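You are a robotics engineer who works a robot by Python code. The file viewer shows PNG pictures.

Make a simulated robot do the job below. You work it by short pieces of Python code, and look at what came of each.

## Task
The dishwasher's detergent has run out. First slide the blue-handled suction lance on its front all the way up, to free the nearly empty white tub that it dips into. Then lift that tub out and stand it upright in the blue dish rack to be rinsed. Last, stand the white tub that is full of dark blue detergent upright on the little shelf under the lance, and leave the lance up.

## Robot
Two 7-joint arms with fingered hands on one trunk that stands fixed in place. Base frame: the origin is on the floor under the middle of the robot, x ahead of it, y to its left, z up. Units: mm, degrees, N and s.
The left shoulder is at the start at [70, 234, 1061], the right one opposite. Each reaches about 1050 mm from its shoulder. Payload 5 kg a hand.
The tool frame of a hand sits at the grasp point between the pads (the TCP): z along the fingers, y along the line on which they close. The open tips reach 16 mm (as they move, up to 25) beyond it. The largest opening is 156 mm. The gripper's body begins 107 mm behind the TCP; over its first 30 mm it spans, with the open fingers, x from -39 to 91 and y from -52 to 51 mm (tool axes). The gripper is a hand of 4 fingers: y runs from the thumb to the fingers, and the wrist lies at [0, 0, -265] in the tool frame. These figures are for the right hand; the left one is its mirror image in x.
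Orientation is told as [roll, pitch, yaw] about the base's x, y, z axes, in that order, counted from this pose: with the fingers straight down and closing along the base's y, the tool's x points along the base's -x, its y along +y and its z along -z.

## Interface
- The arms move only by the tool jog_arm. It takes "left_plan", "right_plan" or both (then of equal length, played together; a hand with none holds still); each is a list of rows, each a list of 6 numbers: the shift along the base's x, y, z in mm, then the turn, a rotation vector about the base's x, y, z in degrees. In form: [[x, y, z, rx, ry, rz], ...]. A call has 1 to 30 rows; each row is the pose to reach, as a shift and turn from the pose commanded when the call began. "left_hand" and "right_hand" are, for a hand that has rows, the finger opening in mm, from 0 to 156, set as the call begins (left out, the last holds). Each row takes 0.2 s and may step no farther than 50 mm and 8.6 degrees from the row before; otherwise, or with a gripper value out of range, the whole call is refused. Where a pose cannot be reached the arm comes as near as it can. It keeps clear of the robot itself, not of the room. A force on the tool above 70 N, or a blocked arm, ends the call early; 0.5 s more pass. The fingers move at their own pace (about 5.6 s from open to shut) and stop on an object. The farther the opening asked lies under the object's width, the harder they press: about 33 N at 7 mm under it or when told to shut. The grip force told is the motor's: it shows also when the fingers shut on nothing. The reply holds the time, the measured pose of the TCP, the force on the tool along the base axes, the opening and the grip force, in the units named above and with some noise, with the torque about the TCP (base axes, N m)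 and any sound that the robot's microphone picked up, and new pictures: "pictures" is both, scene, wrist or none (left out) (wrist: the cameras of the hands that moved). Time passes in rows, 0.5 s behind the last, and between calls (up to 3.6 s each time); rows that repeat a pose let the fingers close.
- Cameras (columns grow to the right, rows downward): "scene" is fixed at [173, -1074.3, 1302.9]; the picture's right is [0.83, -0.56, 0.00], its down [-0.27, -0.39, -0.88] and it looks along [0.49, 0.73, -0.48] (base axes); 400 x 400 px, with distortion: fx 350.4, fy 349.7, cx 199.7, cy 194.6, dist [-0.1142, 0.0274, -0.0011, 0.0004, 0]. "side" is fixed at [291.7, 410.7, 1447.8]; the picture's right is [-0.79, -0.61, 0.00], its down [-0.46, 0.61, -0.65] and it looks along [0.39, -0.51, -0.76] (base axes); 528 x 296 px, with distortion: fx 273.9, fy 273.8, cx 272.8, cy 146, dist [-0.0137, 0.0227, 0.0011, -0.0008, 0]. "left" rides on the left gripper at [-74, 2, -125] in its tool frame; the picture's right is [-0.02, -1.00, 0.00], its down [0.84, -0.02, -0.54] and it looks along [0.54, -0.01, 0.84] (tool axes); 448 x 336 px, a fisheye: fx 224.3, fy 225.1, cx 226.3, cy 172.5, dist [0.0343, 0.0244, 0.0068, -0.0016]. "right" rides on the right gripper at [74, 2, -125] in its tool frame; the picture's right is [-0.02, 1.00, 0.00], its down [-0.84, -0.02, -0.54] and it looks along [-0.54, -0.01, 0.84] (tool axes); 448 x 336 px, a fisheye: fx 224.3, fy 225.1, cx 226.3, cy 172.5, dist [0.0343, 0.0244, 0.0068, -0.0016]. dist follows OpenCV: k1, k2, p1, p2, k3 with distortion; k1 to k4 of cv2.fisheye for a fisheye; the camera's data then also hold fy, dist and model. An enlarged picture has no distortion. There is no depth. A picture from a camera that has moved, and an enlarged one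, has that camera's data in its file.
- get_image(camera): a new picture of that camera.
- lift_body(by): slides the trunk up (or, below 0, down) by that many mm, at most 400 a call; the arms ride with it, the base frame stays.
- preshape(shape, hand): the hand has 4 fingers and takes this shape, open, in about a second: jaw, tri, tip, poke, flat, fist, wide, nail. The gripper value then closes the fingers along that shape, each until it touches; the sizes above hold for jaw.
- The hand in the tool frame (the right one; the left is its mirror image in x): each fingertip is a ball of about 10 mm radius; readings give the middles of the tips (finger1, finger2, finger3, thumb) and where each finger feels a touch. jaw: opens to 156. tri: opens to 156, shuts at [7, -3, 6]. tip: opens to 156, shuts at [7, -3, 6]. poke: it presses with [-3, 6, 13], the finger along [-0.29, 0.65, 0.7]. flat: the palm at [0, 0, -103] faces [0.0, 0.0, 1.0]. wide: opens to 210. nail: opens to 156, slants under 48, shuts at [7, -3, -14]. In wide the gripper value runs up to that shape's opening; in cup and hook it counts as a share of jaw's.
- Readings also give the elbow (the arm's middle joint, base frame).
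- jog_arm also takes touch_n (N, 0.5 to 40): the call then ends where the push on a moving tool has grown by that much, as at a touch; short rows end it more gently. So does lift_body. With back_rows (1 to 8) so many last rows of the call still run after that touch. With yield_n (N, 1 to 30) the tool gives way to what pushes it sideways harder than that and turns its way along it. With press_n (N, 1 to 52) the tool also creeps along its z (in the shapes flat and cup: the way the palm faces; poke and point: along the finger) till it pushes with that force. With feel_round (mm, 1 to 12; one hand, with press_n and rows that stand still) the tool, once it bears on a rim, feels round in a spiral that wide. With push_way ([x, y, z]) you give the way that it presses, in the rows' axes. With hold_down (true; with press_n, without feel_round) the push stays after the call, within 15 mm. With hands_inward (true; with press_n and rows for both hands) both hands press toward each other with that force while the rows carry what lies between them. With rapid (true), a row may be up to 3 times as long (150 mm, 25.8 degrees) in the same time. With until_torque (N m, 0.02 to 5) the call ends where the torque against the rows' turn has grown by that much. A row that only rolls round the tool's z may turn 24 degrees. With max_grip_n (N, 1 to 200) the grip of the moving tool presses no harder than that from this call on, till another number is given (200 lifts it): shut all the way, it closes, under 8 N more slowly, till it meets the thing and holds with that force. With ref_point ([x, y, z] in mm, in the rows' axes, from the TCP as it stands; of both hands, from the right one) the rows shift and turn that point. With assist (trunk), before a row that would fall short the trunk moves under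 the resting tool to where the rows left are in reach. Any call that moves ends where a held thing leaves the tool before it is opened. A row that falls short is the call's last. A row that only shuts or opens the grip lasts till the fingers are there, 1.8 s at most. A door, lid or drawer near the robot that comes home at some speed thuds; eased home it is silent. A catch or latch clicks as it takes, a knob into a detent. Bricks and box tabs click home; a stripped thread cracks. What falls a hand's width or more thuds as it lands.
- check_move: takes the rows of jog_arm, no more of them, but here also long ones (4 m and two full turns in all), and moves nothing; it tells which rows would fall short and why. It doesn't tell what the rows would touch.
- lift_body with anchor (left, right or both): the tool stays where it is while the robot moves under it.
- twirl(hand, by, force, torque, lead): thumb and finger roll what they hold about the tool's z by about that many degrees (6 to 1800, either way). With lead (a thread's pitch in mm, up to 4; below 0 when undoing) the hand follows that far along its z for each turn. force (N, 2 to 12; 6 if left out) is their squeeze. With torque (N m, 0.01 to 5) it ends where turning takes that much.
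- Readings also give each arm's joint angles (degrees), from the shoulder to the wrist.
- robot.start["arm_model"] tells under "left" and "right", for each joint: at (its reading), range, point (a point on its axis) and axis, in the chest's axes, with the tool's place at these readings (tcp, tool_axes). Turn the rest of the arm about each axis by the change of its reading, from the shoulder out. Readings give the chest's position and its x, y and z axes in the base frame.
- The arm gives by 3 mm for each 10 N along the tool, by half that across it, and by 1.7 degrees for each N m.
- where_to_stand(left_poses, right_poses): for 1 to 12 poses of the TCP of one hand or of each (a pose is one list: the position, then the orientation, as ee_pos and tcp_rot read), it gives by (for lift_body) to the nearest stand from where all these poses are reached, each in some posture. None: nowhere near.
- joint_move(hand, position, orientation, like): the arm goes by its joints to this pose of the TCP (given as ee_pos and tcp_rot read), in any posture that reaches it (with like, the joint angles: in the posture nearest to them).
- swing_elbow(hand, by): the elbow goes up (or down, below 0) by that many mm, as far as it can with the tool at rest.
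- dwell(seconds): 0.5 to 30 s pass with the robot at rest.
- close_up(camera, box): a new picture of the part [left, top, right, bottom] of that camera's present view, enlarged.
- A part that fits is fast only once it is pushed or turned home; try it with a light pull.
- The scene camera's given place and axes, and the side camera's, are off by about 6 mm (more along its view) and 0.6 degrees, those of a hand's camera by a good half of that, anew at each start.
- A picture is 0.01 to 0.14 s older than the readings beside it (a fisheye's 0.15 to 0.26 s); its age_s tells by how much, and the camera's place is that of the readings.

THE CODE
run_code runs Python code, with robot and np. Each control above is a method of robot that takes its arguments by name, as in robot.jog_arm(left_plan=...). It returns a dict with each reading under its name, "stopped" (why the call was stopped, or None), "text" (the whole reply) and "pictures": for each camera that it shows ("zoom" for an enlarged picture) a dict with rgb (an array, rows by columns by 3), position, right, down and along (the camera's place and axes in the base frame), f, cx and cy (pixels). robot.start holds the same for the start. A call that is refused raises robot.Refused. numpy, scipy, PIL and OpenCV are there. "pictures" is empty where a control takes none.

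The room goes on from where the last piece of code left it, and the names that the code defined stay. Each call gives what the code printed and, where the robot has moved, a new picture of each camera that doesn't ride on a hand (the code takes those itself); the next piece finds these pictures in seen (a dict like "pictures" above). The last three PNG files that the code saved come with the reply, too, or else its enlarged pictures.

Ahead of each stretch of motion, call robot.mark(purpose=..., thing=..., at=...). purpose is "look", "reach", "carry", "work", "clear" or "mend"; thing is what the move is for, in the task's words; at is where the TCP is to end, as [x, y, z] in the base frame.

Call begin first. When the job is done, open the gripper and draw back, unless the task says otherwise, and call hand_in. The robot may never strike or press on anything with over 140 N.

Request:
begin()

```text
The code runs in /workdir/runs/start0.
time_s: 0.0
left_ee_pos: [582.2, 182.5, 1132.0]
left_tcp_rot: [-0.1, 0.0, 0.1]
left_contact_force: [0.1, -0.2, -0.8]
left_ft_torque: [0.01, 0.01, -0.02]
left_width: 155.7
left_grasp_force: 0.0
left_shape: jaw
left_fingertips: [[-22.0, 87.3, 6.3], [21.9, 87.5, 5.4], [21.6, -87.4, 6.4], [-21.3, -87.7, 6.5]]
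left_joint angles: [121.5, 42.7, -90.5, 77.0, -70.8, 115.2, -51.3]
left_elbow: [307.0, 446.8, 1206.6]
right_ee_pos: [545.1, -290.1, 1131.8]
right_tcp_rot: [-0.1, 0.0, 0.1]
right_contact_force: [0.7, 0.1, 0.0]
right_ft_torque: [-0.02, 0.01, -0.01]
right_width: 155.8
right_grasp_force: 0.1
right_shape: jaw
right_fingertips: [[21.8, 87.0, 6.1], [-21.7, 86.9, 6.3], [-21.6, -87.3, 6.0], [22.1, -87.2, 6.0]]
right_joint angles: [133.1, 56.7, -103.1, 84.3, -68.3, 115.2, 119.8]
right_elbow: [235.7, -508.3, 1206.1]
trunk travel left (down, up): [-447.0, 493.0]
chest position: [1.2, 0.0, 1061.1]
chest axes: [[1.0, 0.0004, -0.0002], [-0.0004, 1.0, 0.0], [0.0002, 0.0, 1.0]]
at 0 s; pictures: scene, side
```

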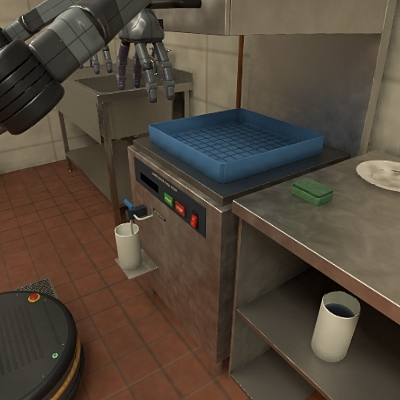

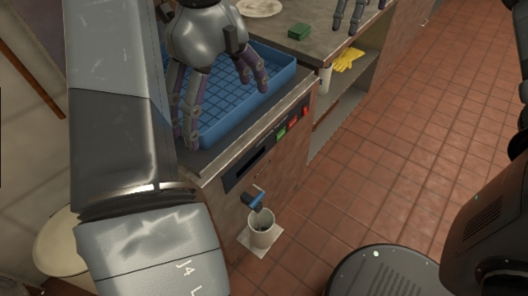

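```python
import json, os
from PIL import Image
print(robot.start.keys())
print(robot.start['arm_model'])
for k,v in robot.start['pictures'].items():
    print(k,{a:b for a,b in v.items() if a!='rgb'})
r=robot.close_up(camera='scene',box=[100,185,180,285])
print(r['text'])
z1=r['pictures']['zoom']
print({a:b for a,b in z1.items() if a!='rgb'}, z1['rgb'].shape)
r=robot.close_up(camera='side',box=[220,175,305,265])
z2=r['pictures']['zoom']
print({a:b for a,b in z2.items() if a!='rgb'}, z2['rgb'].shape)
r=robot.close_up(camera='scene',box=[290,275,390,375])
z3=r['pictures']['zoom']
```

```text
dict_keys(['stopped', 'text', 'time_s', 'left_ee_pos', 'left_tcp_rot', 'left_contact_force', 'left_ft_torque', 'left_width', 'left_grasp_force', 'left_shape', 'left_fingertips', 'left_joint angles', 'left_elbow', 'right_ee_pos', 'right_tcp_rot', 'right_contact_force', 'right_ft_torque', 'right_width', 'right_grasp_force', 'right_shape', 'right_fingertips', 'right_joint angles', 'right_elbow', 'trunk travel left (down, up)', 'chest position', 'chest axes', 'pictures', 'arm_model'])
{'left': {'at': [121.54, 42.66, -90.45, 77.04, -70.84, 115.16, -51.33], 'range': [[-66.0, 170.0], [-23.0, 147.0], [-147.0, 147.0], [2.0, 144.0], [-164.0, 164.0], [-115.0, 115.0], [-172.0, 172.0]], 'point': [[69.8, 157.0, 0.1], [69.8, 233.6, 0.1], [135.9, 305.1, 40.6], [309.1, 447.6, 146.7], [420.6, 398.4, 213.9], [581.5, 183.1, 336.2], [581.5, 183.1, 281.2]], 'axis': [[0.0, -1.0, 0.0], [-0.5232, 0.0, 0.8522], [-0.6267, -0.6777, -0.3847], [0.5186, 0.0058, -0.855], [-0.7074, 0.5646, -0.4253], [0.6238, 0.7816, -0.0002], [0.0, 0.0002, 1.0]], 'slides': [False, False, False, False, False, False, False], 'tcp': [581.5, 183.1, 71.5], 'tool_axes': [[-1.0, -0.0014, 0.0], [-0.0014, 1.0, -0.0002], [0.0, -0.0002, -1.0]]},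 'right': {'at': [133.11, 56.65, -103.14, 84.31, -68.27, 115.16, 119.77], 'range': [[-66.0, 170.0], [-23.0, 147.0], [-147.0, 147.0], [2.0, 144.0], [-164.0, 164.0], [-115.0, 115.0], [-172.0, 172.0]], 'point': [[69.8, -156.9, 0.1], [69.8, -233.5, 0.1], [112.1, -321.6, 39.7], [235.4, -509.5, 145.0], [352.3, -477.7, 213.5], [544.2, -289.5, 335.7], [544.2, -289.5, 280.7]], 'axis': [[0.0, -1.0, 0.0], [0.6835, 0.0, -0.7299], [0.4013, -0.8353, 0.3758], [-0.527, 0.125, 0.8406], [0.7852, 0.45, 0.4254], [-0.4971, 0.8677, -0.0002], [0.0003, -0.0001, -1.0]], 'slides': [False, False, False, False, False, False, False], 'tcp': [544.3, -289.5, 71.1], 'tool_axes': [[-1.0, -0.0006, -0.0003], [-0.0006, 1.0, -0.0001], [0.0003, -0.0001, -1.0]]}}
scene {'position': array([  173. , -1074.3,  1302.9]), 'right': array([ 0.8298, -0.5581,  0.    ]), 'down': array([-0.2654, -0.3947, -0.8797]), 'along': array([ 0.4909,  0.7299, -0.4756]), 'f': 350.4, 'cx': 199.7, 'cy': 194.6, 'fy': 349.7, 'dist': array([-0.1142,  0.0274, -0.0011,  0.0004,  0.    ]), 'model': 'radial', 'age_s': 0.044}
right {'position': array([ 470.1, -287.2, 1255.7]), 'right': array([2.340e-02, 9.997e-01, 5.000e-04]), 'down': array([ 0.8386, -0.0198,  0.5444]), 'along': array([ 0.5443, -0.0123, -0.8389]), 'f': 224.3, 'cx': 226.3, 'cy': 172.5, 'fy': 225.1, 'dist': array([ 0.0343,  0.0244,  0.0068, -0.0016]), 'model': 'fisheye', 'age_s': 0.221}
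left {'position': array([ 656.3,  184.6, 1257.1]), 'right': array([ 0.0271, -0.9997,  0.001 ]), 'down': array([-0.8381, -0.0222,  0.5451]), 'along': array([-0.545 , -0.0155, -0.8384]), 'f': 224.3, 'cx': 226.3, 'cy': 172.5, 'fy': 225.1, 'dist': array([ 0.0343,  0.0244,  0.0068, -0.0016]), 'model': 'fisheye', 'age_s': 0.219}
side {'position': array([ 291.7,  410.7, 1447.8]), 'right': array([-0.7945, -0.6073,  0.    ]), 'down': array([-0.4639,  0.6069, -0.6454]), 'along': array([ 0.3919, -0.5127, -0.7639]), 'f': 273.9, 'cx': 272.8, 'cy': 146.0, 'fy': 273.8, 'dist': array([-0.0137,  0.0227,  0.0011, -0.0008,  0.    ]), 'model': 'radial', 'age_s': 0.022}
3.92 times; it has an f, cx and cy of its own
{'position': array([  173. , -1074.3,  1302.9]), 'right': array([ 0.8298, -0.5581,  0.    ]), 'down': array([-0.2654, -0.3947, -0.8797]), 'along': array([ 0.4909,  0.7299, -0.4756]), 'f': 1375.0, 'cx': 437.7, 'cy': 37.7, 'age_s': 0.044} (400, 400, 3)
{'position': array([ 291.7,  410.7, 1447.8]), 'right': array([-0.7945, -0.6073,  0.    ]), 'down': array([-0.4639,  0.6069, -0.6454]), 'along': array([ 0.3919, -0.5127, -0.7639]), 'f': 900.2, 'cx': 297.5, 'cy': -95.5, 'age_s': 0.022} (296, 528, 3)
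at 0 s; pictures: 002_zoom.png, 003_zoom.png, 004_zoom.png
```

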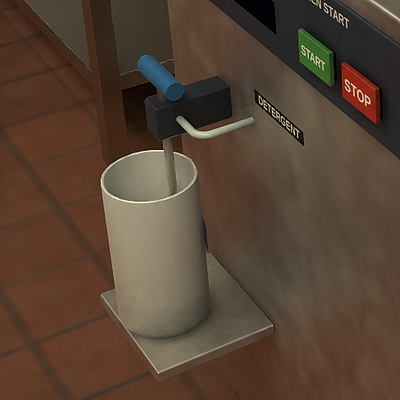

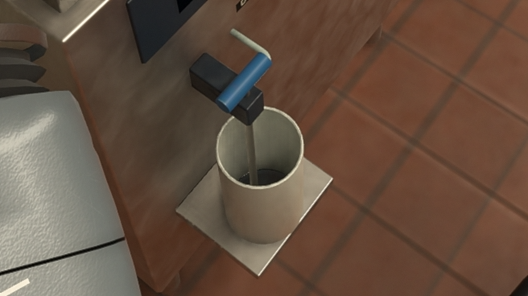

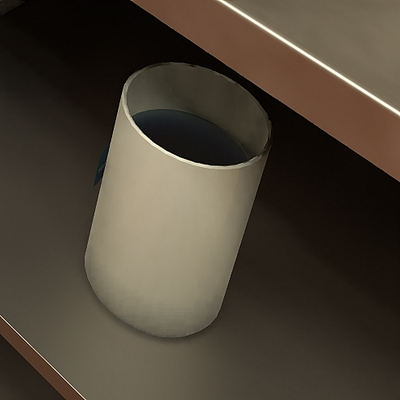

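```python
import cv2
def save(img,name,s=2):
    im=Image.fromarray(np.asarray(img).astype(np.uint8))
    im=im.resize((int(im.width*s),int(im.height*s)),Image.LANCZOS); im.save(name)
P=robot.start['pictures']
save(P['left']['rgb'],'l.png');save(P['right']['rgb'],'r.png');save(P['side']['rgb'],'s.png',2.5)
```

```text
at 0 s; pictures: l.png, r.png, s.png
```

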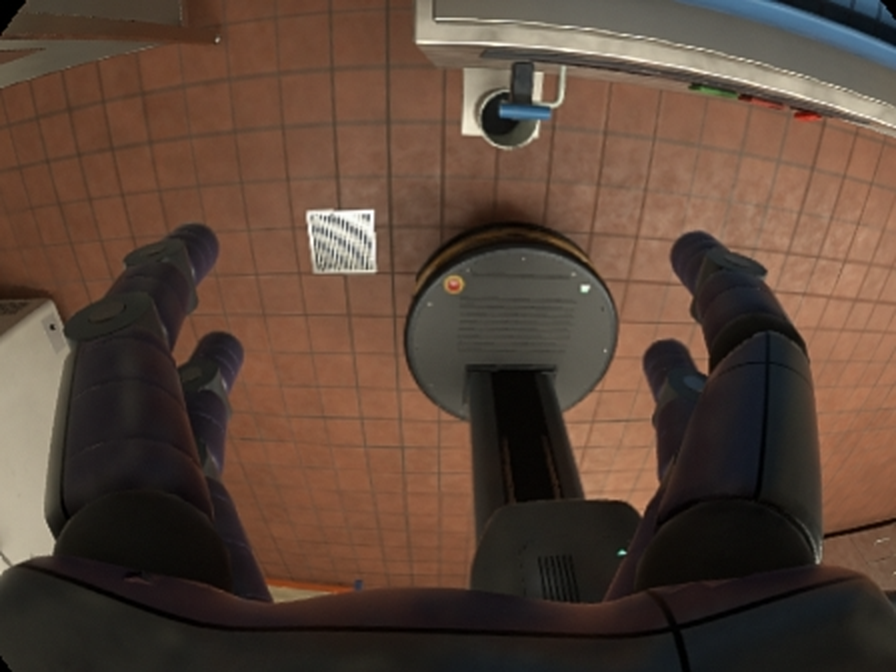

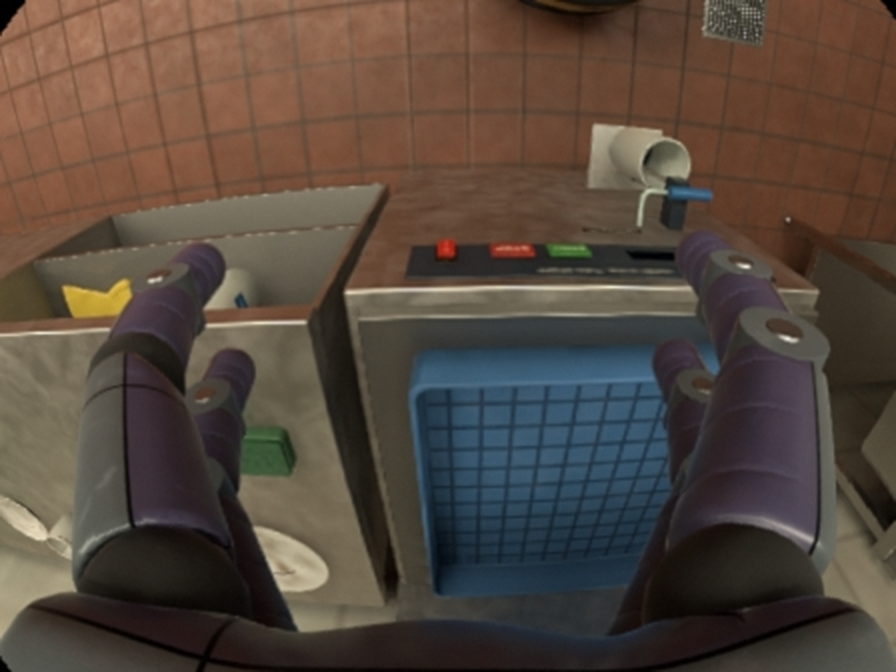

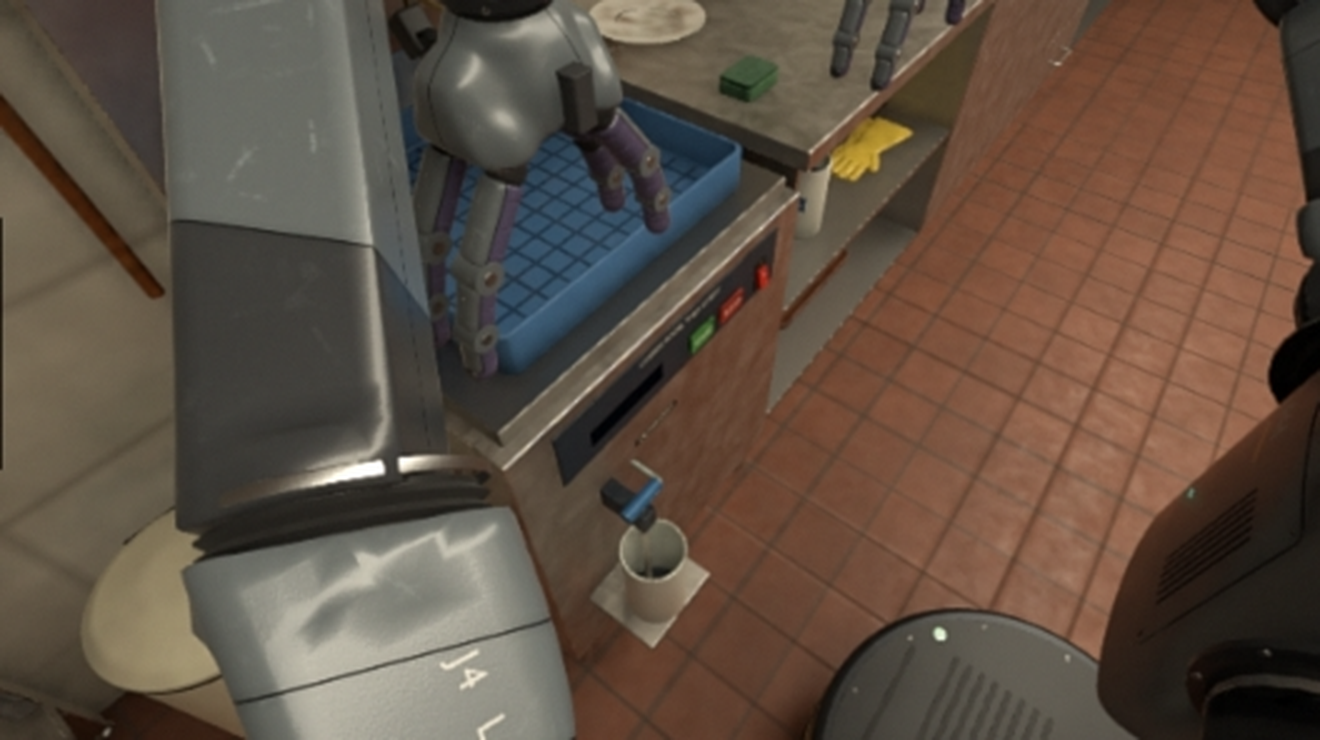

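```python
save(P['scene']['rgb'],'sc.png',2.5)
save(z1['rgb'],'z1.png',2.5);save(z2['rgb'],'z2.png',2.5)
```

```text
at 0 s; pictures: sc.png, z1.png, z2.png
```

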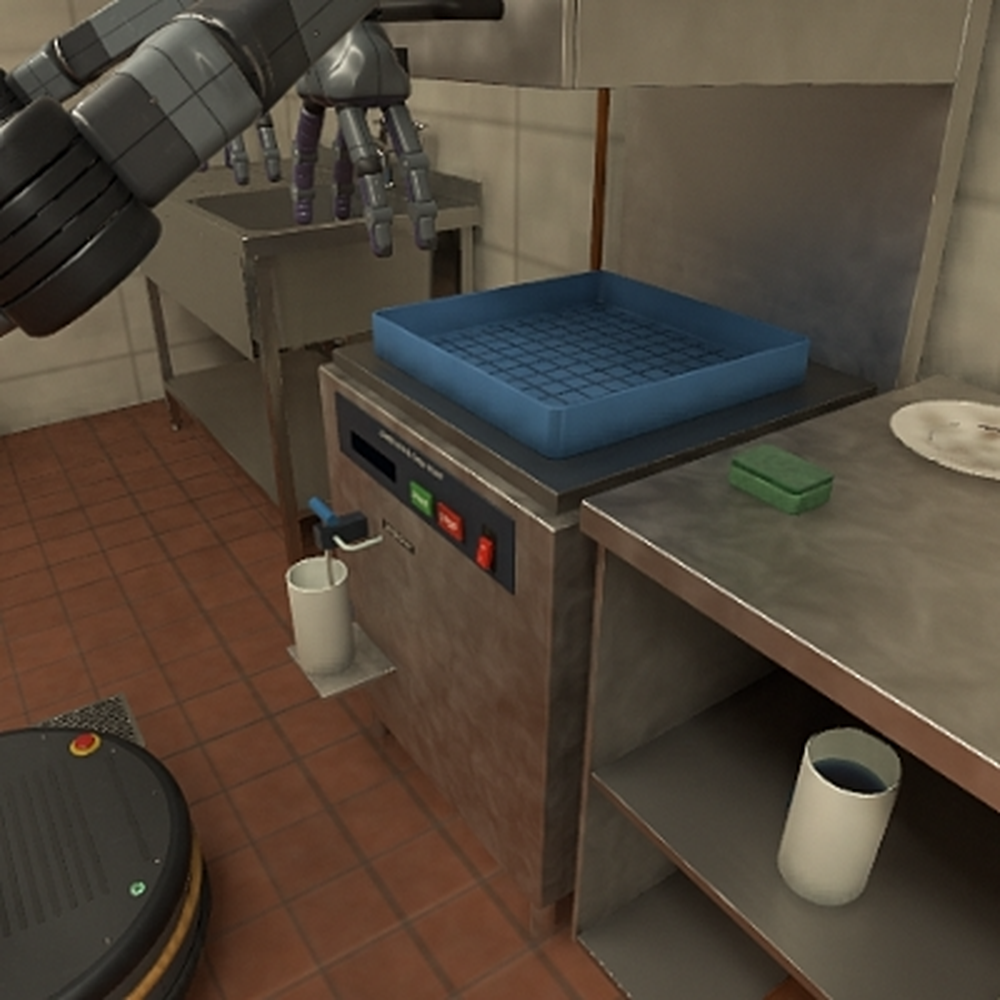

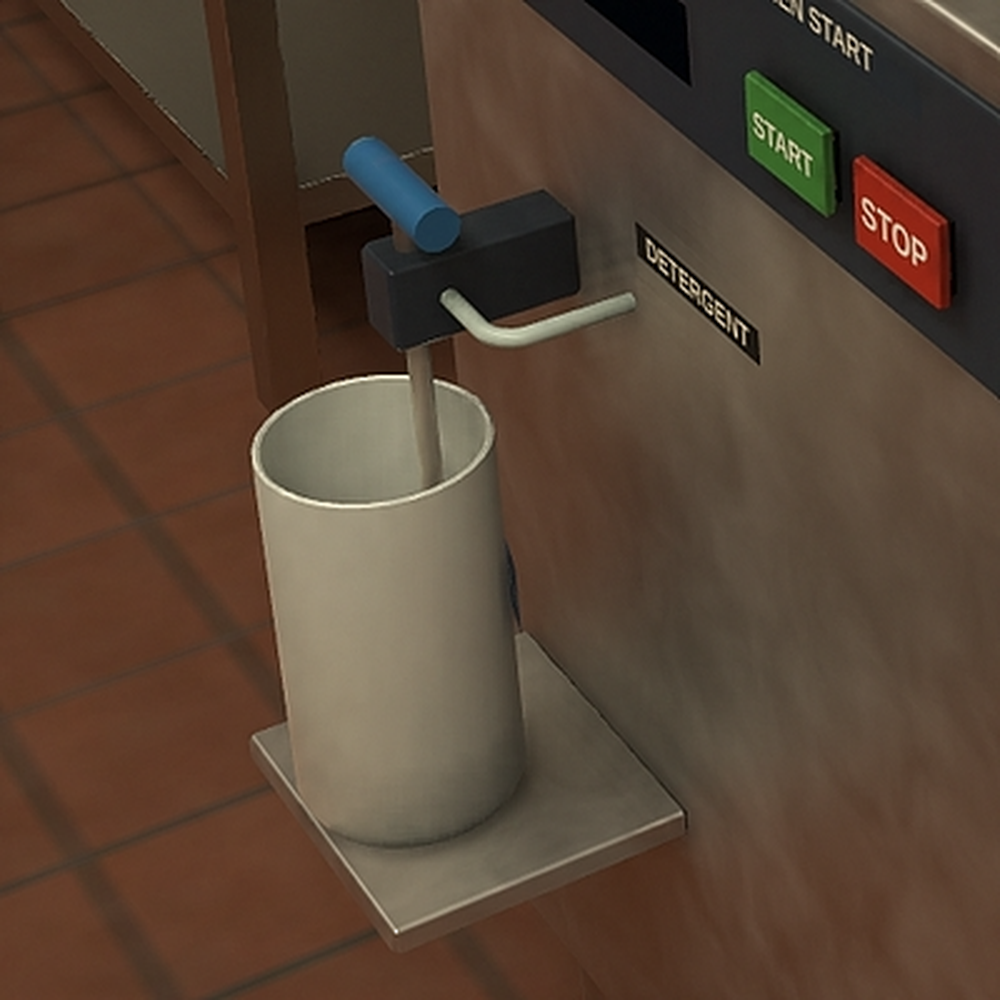

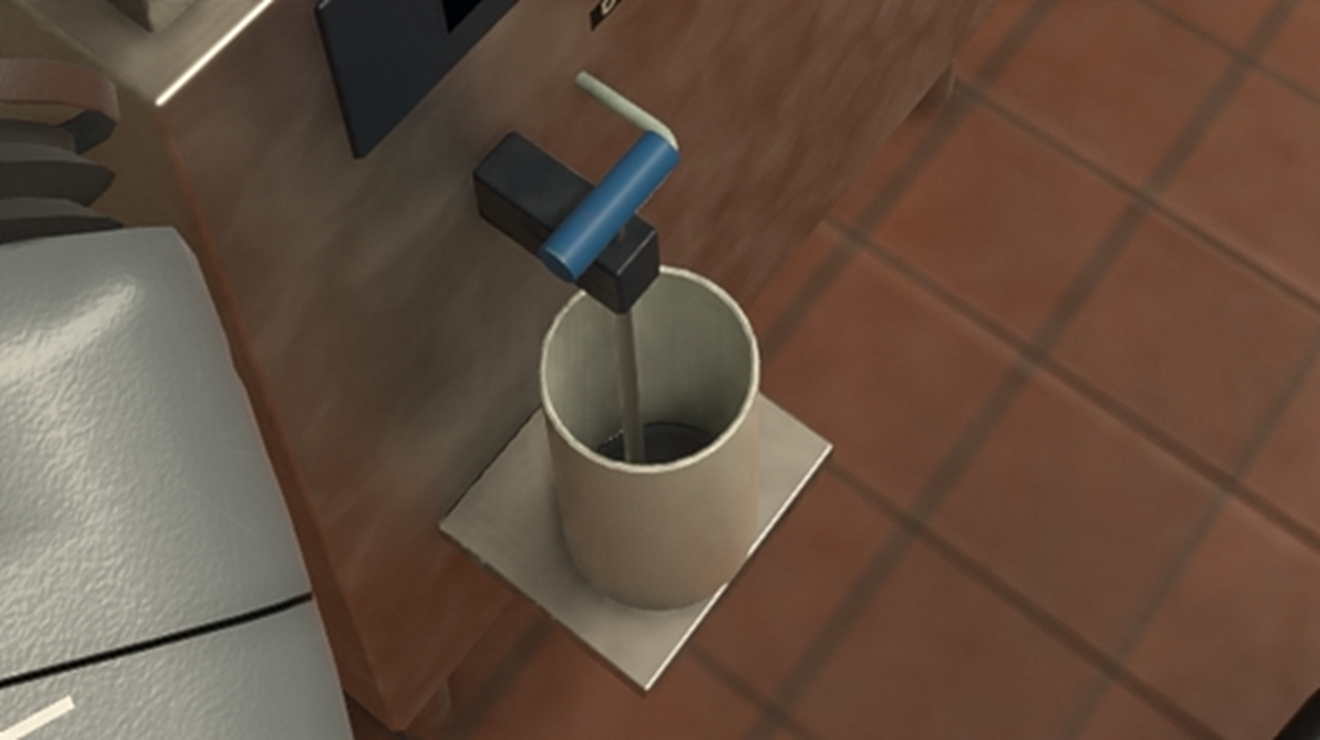

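```python
def zoom(cam,box):
    return robot.close_up(camera=cam,box=box)['pictures']['zoom']
z4=zoom('left',[205,10,305,85]); z5=zoom('right',[280,50,380,125]); z6=zoom('right',[20,85,200,220])
for z in (z4,z5,z6): print({a:b for a,b in z.items() if a!='rgb'}, z['rgb'].shape)
save(z4['rgb'],'z4.png',2.5);save(z5['rgb'],'z5.png',2.5);save(z6['rgb'],'z6.png',2.5)
```

```text
{'position': array([ 656.3,  184.6, 1257.1]), 'right': array([ 0.0271, -0.9997,  0.001 ]), 'down': array([-0.8381, -0.0222,  0.5451]), 'along': array([-0.545 , -0.0155, -0.8384]), 'f': 824.7, 'cx': 92.3, 'cy': 758.0, 'age_s': 0.219} (448, 448, 3)
{'position': array([ 470.1, -287.2, 1255.7]), 'right': array([2.340e-02, 9.997e-01, 5.000e-04]), 'down': array([ 0.8386, -0.0198,  0.5444]), 'along': array([ 0.5443, -0.0123, -0.8389]), 'f': 709.6, 'cx': -175.3, 'cy': 548.5, 'age_s': 0.221} (448, 448, 3)
{'position': array([ 470.1, -287.2, 1255.7]), 'right': array([2.340e-02, 9.997e-01, 5.000e-04]), 'down': array([ 0.8386, -0.0198,  0.5444]), 'along': array([ 0.5443, -0.0123, -0.8389]), 'f': 385.5, 'cx': 493.3, 'cy': 273.6, 'age_s': 0.221} (448, 448, 3)
at 0 s; pictures: z4.png, z5.png, z6.png
```

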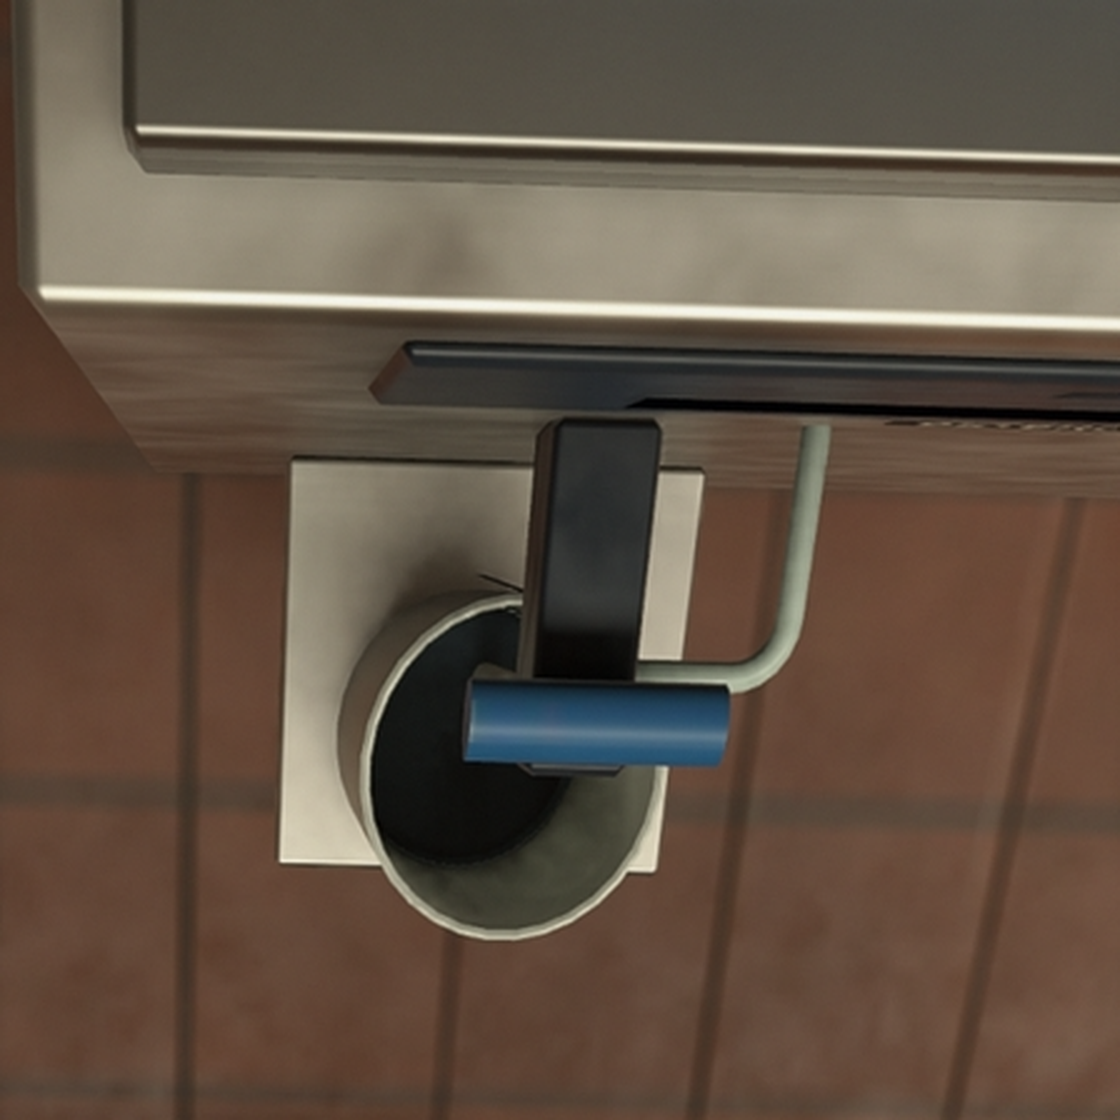

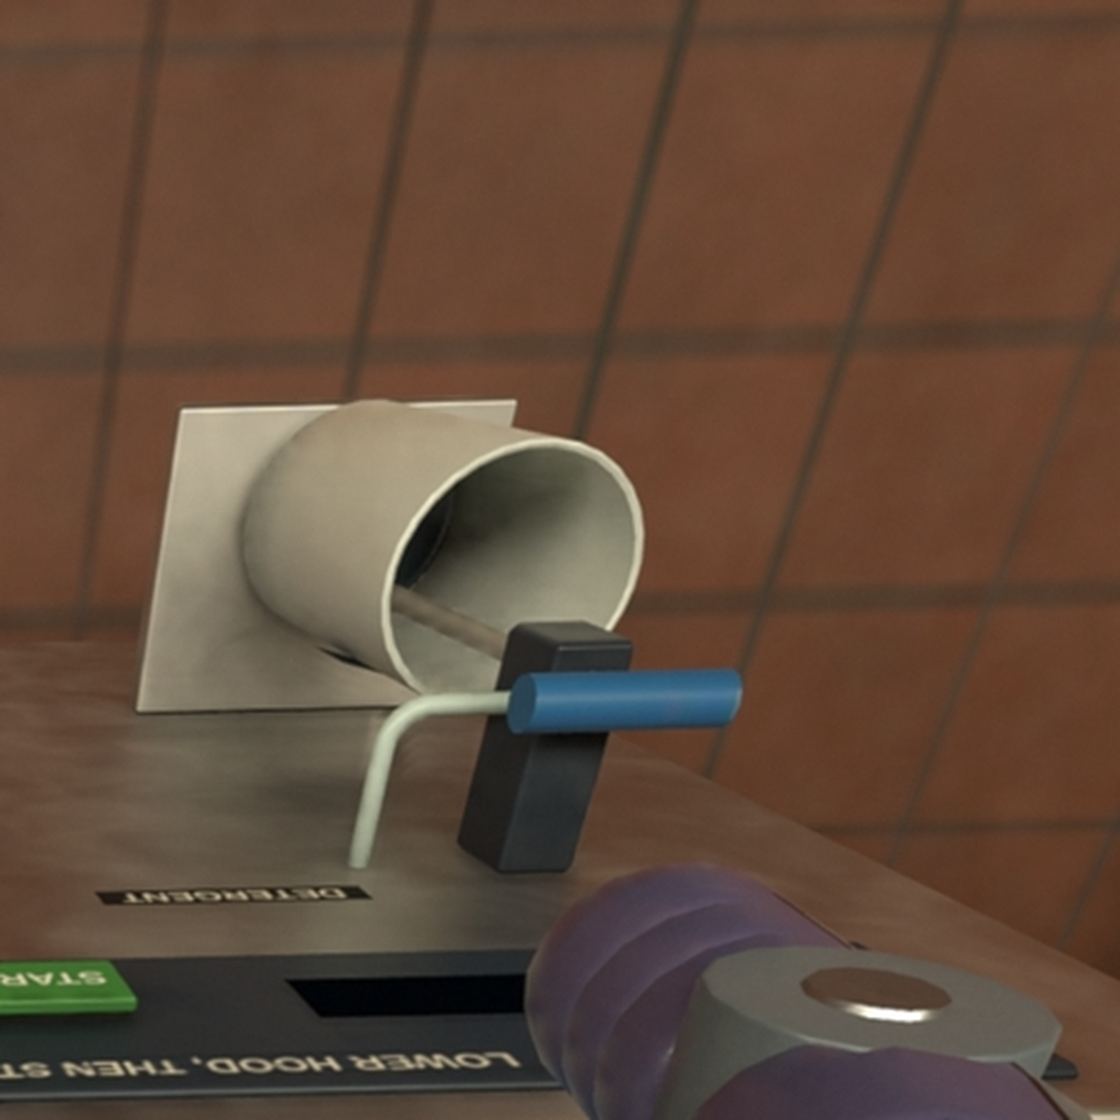

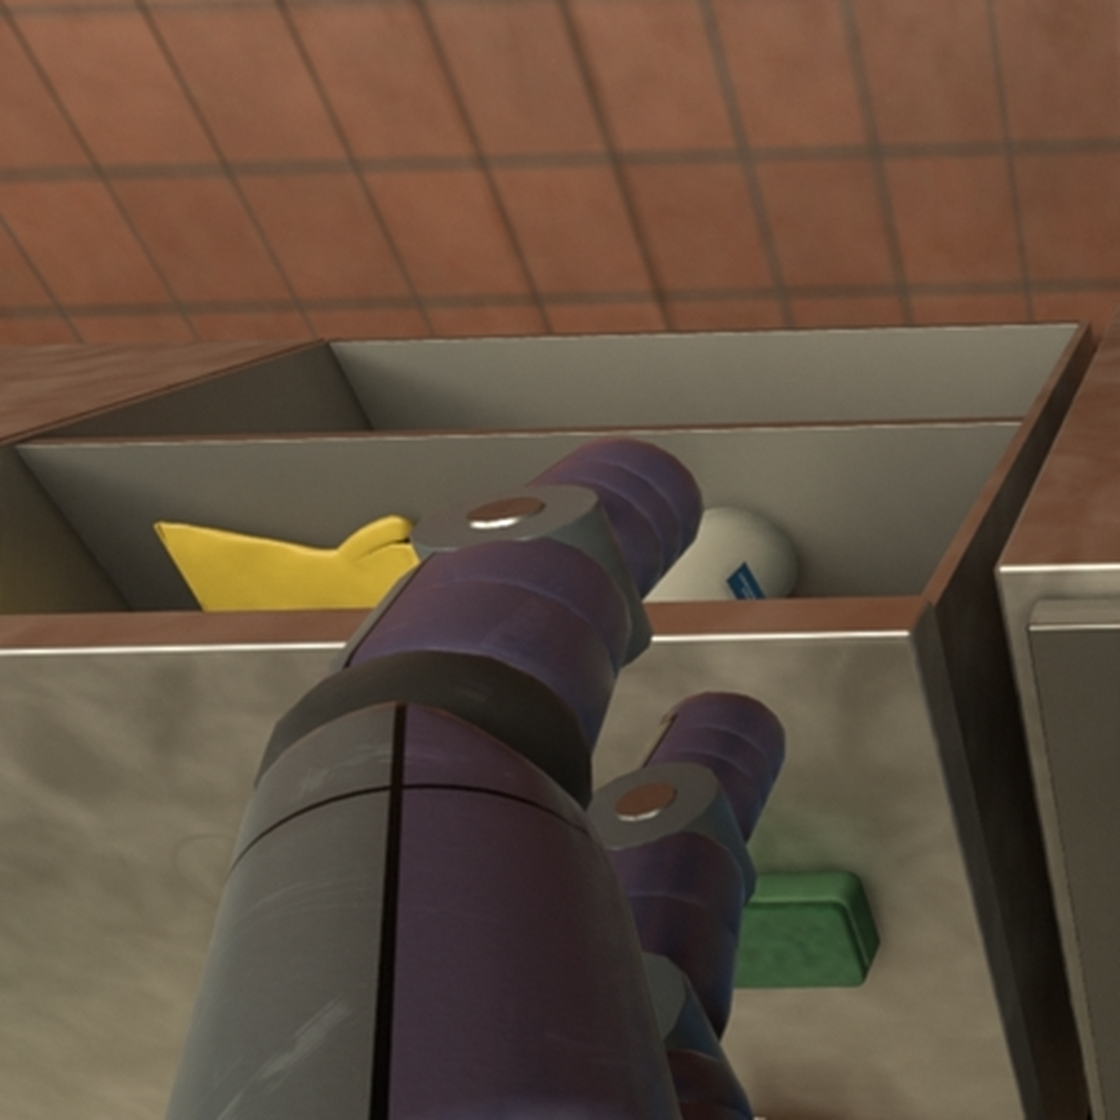

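```python
from scipy.spatial.transform import Rotation as Rot
from scipy.optimize import least_squares
np.set_printoptions(precision=1,suppress=True,linewidth=150)
def ray(c,u,v,s=1.0):
    u=(u+0.5)/s-0.5; v=(v+0.5)/s-0.5
    fx=c['f']; fy=c.get('fy',fx)
    K=np.array([[fx,0,c['cx']],[0,fy,c['cy']],[0,0,1.]])
    pt=np.array([[[u,v]]],float)
    if 'dist' in c and c.get('model')=='fisheye':
        x,y=cv2.fisheye.undistortPoints(pt,K,np.array(c['dist'],float)).ravel()
    elif 'dist' in c:
        x,y=cv2.undistortPoints(pt,K,np.array(c['dist'],float)).ravel()
    else:
        x=(u-c['cx'])/fx;y=(v-c['cy'])/fy
    d=x*np.array(c['right'])+y*np.array(c['down'])+np.array(c['along'])
    return np.array(c['position'],float),d/np.linalg.norm(d)
def proj(c,p,s=1.0):
    p=np.atleast_2d(np.array(p,float))-c['position']
    q=np.stack([p@c['right'],p@c['down'],p@c['along']],1)
    fx=c['f']; fy=c.get('fy',fx)
    K=np.array([[fx,0,c['cx']],[0,fy,c['cy']],[0,0,1.]])
    if 'dist' in c and c.get('model')=='fisheye':
        r=np.hypot(q[:,0],q[:,1]);th=np.arctan2(r,q[:,2]);k=c['dist']
        td=th*(1+k[0]*th**2+k[1]*th**4+k[2]*th**6+k[3]*th**8)
        uv=np.stack([fx*td*q[:,0]/r+c['cx'],fy*td*q[:,1]/r+c['cy']],1)
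    elif 'dist' in c:
        uv=cv2.projectPoints(q,np.zeros(3),np.zeros(3),K,np.array(c['dist'],float))[0].reshape(-1,2)
    else:
        uv=np.stack([fx*q[:,0]/q[:,2]+c['cx'],fy*q[:,1]/q[:,2]+c['cy']],1)
    return (uv+0.5)*s-0.5
def tri(*obs,s=2.5):
    A=np.zeros((3,3));b=np.zeros(3);R=[]
    for o in obs:
        p,d=ray(o[0],o[1],o[2],o[3] if len(o)>3 else s);M=np.eye(3)-np.outer(d,d);A+=M;b+=M@p;R.append((p,M))
    x=np.linalg.solve(A,b)
    return x,np.array([np.linalg.norm(M@(x-p)) for p,M in R])
def onz(c,u,v,z,s=2.5):
    p,d=ray(c,u,v,s);return p+d*(z-p[2])/d[2]
def onx(c,u,v,x,s=2.5):
    p,d=ray(c,u,v,s);return p+d*(x-p[0])/d[0]
print('handle -y end',tri((z1,436,229),(z2,661,151),(z4,727,725),(z5,522,703)))
print('handle +y end',tri((z1,364,160),(z2,559,263),(z4,468,720),(z5,730,698)))
print('shelf front -y',tri((z1,392,935),(z2,831,447),(z4,656,871),(z5,181,408)))
print('shelf front +y',tri((z1,251,738),(z2,647,688),(z4,280,861),(z5,516,401)))
print('shelf back -y',tri((z1,684,811),(z4,702,470),(z5,138,711)))
print('shelf back +y',tri((z2,440,526),(z4,293,459)))
print('bracket back top -y',tri((z1,573,211),(z2,512,132),(z4,659,422),(z5,502,871)))
print('bracket back top +y',tri((z1,543,190),(z2,474,174),(z4,558,420),(z5,570,870)))
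print('bracket front top -y',tri((z1,390,271),(z2,656,230),(z5,556,646)))
print('bracket front top +y',tri((z1,362,246),(z2,619,274),(z5,631,642)))
print('bracket front bot -y',tri((z1,397,350),(z2,659,272),(z5,515,625)))
print('dw corner +y top',tri((z2,158,103),(z4,42,294),(P['scene'],325,365)))
print('dw corner -y top',tri((z6,1001,568),(P['side'],797,197),(P['scene'],553,529)))
print('table corner',tri((z6,911,634),(P['side'],809,154),(P['scene'],584,501)))
print('undershelf corner +y',tri((z6,1020,424),(P['scene'],594,773)))
print('undershelf corner -y',tri((z6,20,446),(P['side'],948,131)))
print('rack front -y top',tri((P['right'],415,389,2),(P['side'],740,148),(P['scene'],556,410)))
print('rack back -y top',tri((P['right'],436,595,2),(P['scene'],809,338)))
print('rack front +y top',tri((P['side'],503,340),(P['scene'],373,313)))
```

```text
handle -y end (array([617.5,  45.2, 608.5]), array([6.2, 3.6, 3.9, 1.8]))
handle +y end (array([616.9, 114.6, 609.7]), array([7. , 6. , 5.1, 2.5]))
shelf front -y (array([548.9,   1. , 310.9]), array([7.3, 6.5, 4.8, 1.9]))
shelf front +y (array([548.7, 156.2, 311.9]), array([7.6, 6.9, 5.3, 2.9]))
shelf back -y (array([686.4,   5.9, 305.2]), array([4.3, 1.8, 2.7]))
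shelf back +y (array([684.4, 158.1, 325.6]), array([4.4, 4.4]))
bracket back top -y (array([685.7,  67.6, 583.4]), array([5.2, 4.4, 4.9, 1.3]))
bracket back top +y (array([685.4,  93.8, 582. ]), array([6.3, 5.3, 5.3, 2. ]))
bracket front top -y (array([602.6,  63.7, 585.2]), array([5.5, 2.8, 2.8]))
bracket front top +y (array([601.8,  89.4, 585. ]), array([5.9, 3.2, 2.9]))
bracket front bot -y (array([602. ,  64.5, 548.2]), array([5.8, 3.1, 3.1]))
dw corner +y top (array([692.3, 215.6, 797.6]), array([3.4, 3.5, 0.3]))
dw corner -y top (array([ 691.8, -412.7,  797. ]), array([1.9, 2.3, 2.1]))
table corner (array([ 701.8, -450.3,  848.7]), array([0.8, 2.8, 2.1]))
undershelf corner +y (array([ 724.5, -474.2,  447.3]), array([1.5, 1.5]))
undershelf corner -y (array([  713. , -1270.3,   498.3]), array([4.4, 4.4]))
rack front -y top (array([ 753.4, -331.7,  899. ]), array([0.8, 2.7, 2.6]))
rack back -y top (array([1206.2, -333.5,  902.4]), array([0.6, 0.6]))
rack front +y top (array([747.8, 132.4, 898.8]), array([2., 2.]))
at 0 s; pictures: none, as the robot has not moved
```

```python
z7=zoom('scene',[70,0,200,130]); z8=zoom('side',[280,0,400,110]); z9=zoom('side',[160,40,290,160])
save(z7['rgb'],'z7.png',2.5);save(z8['rgb'],'z8.png',2.5);save(z9['rgb'],'z9.png',2.5)
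```

```text
at 0 s; pictures: z7.png, z8.png, z9.png
```

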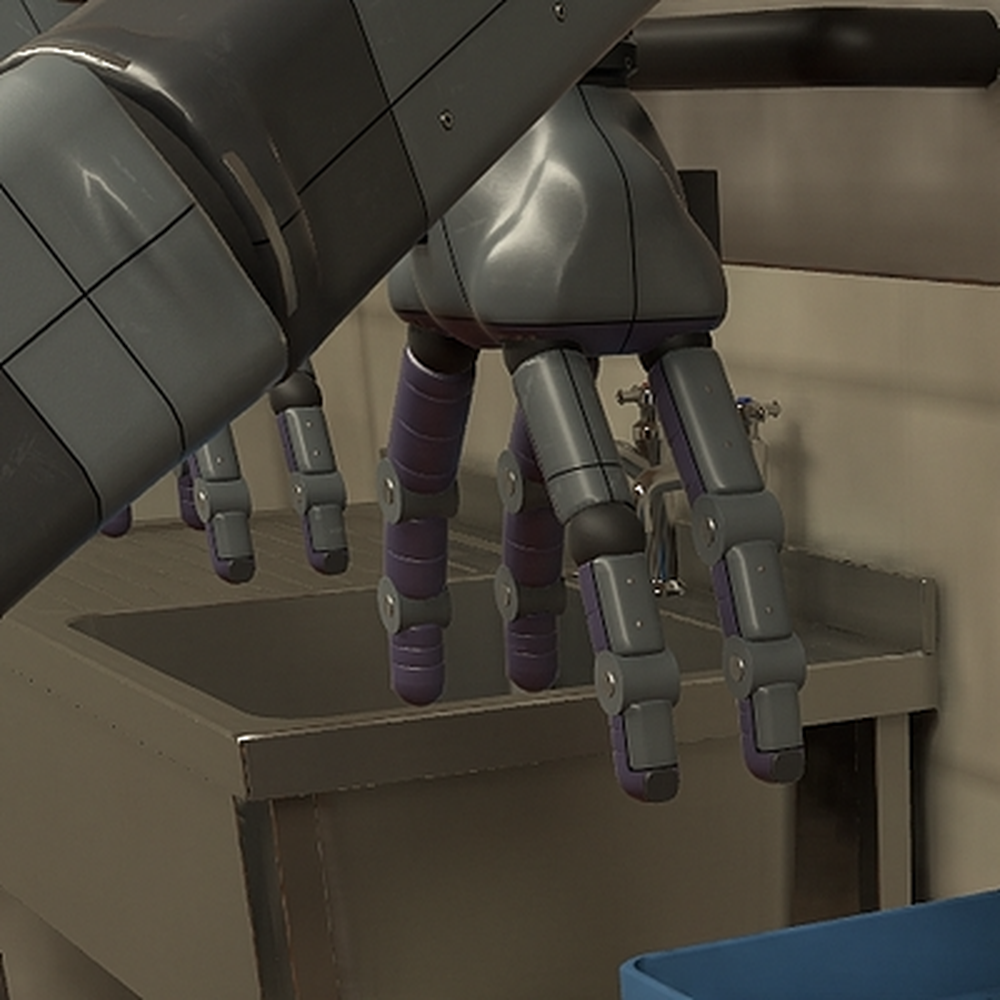

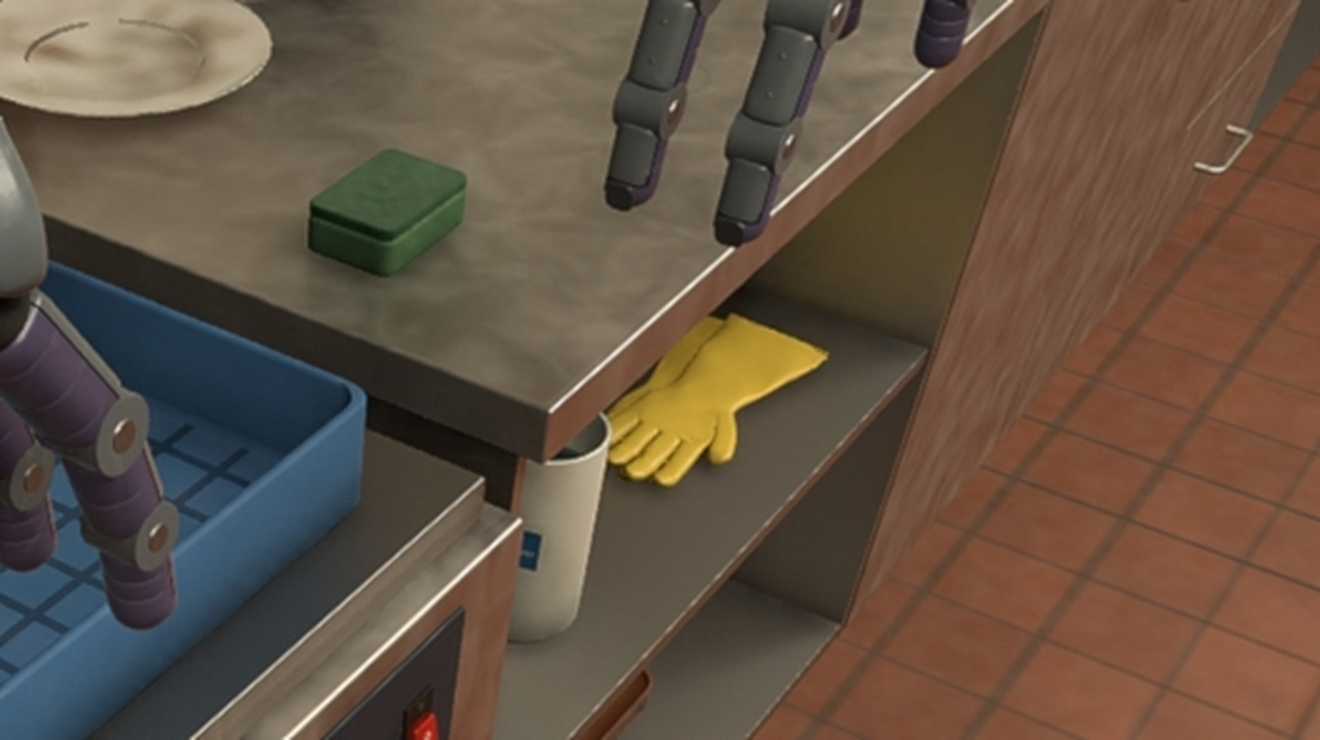

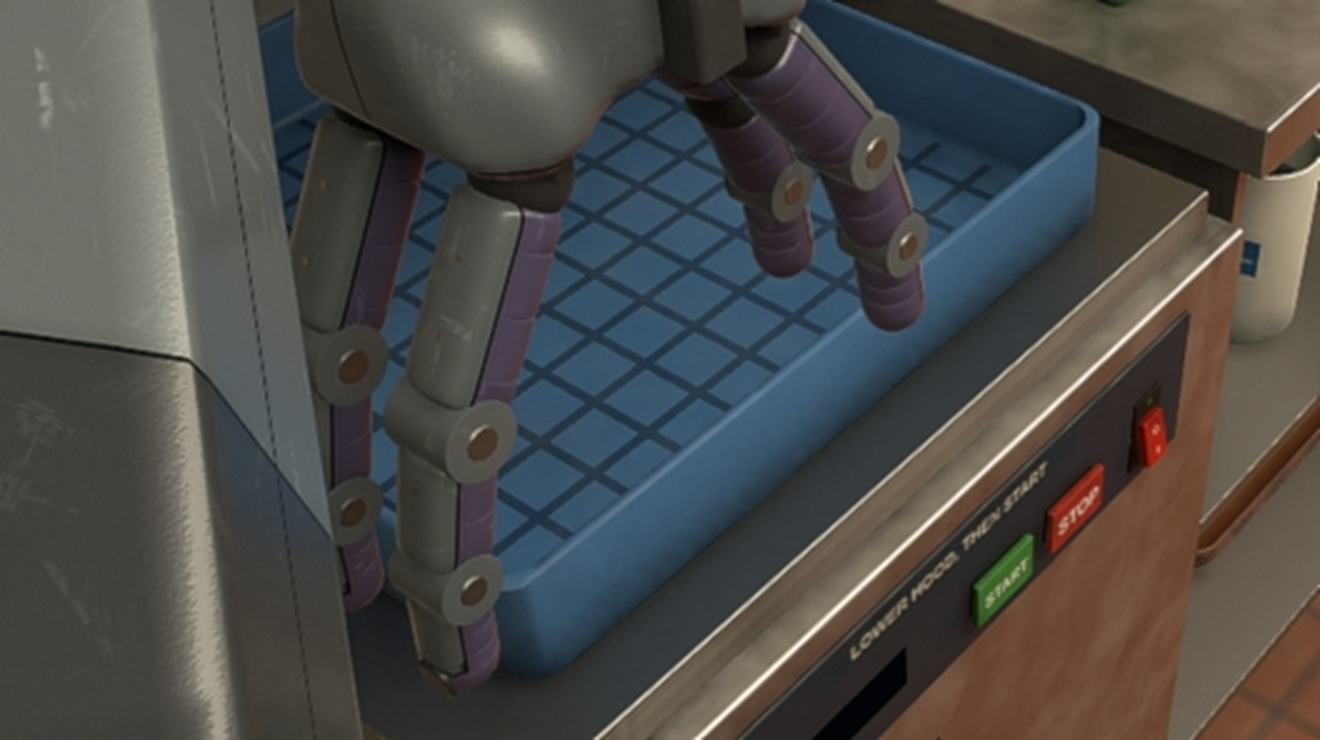

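```python
z10=zoom('scene',[130,0,330,200]); z11=zoom('scene',[210,180,400,400])
save(z10['rgb'],'z10.png',2.5);save(z11['rgb'],'z11.png',2.5);save(z3['rgb'],'z3.png',2.5)
```

```text
at 0 s; pictures: z10.png, z11.png, z3.png
```

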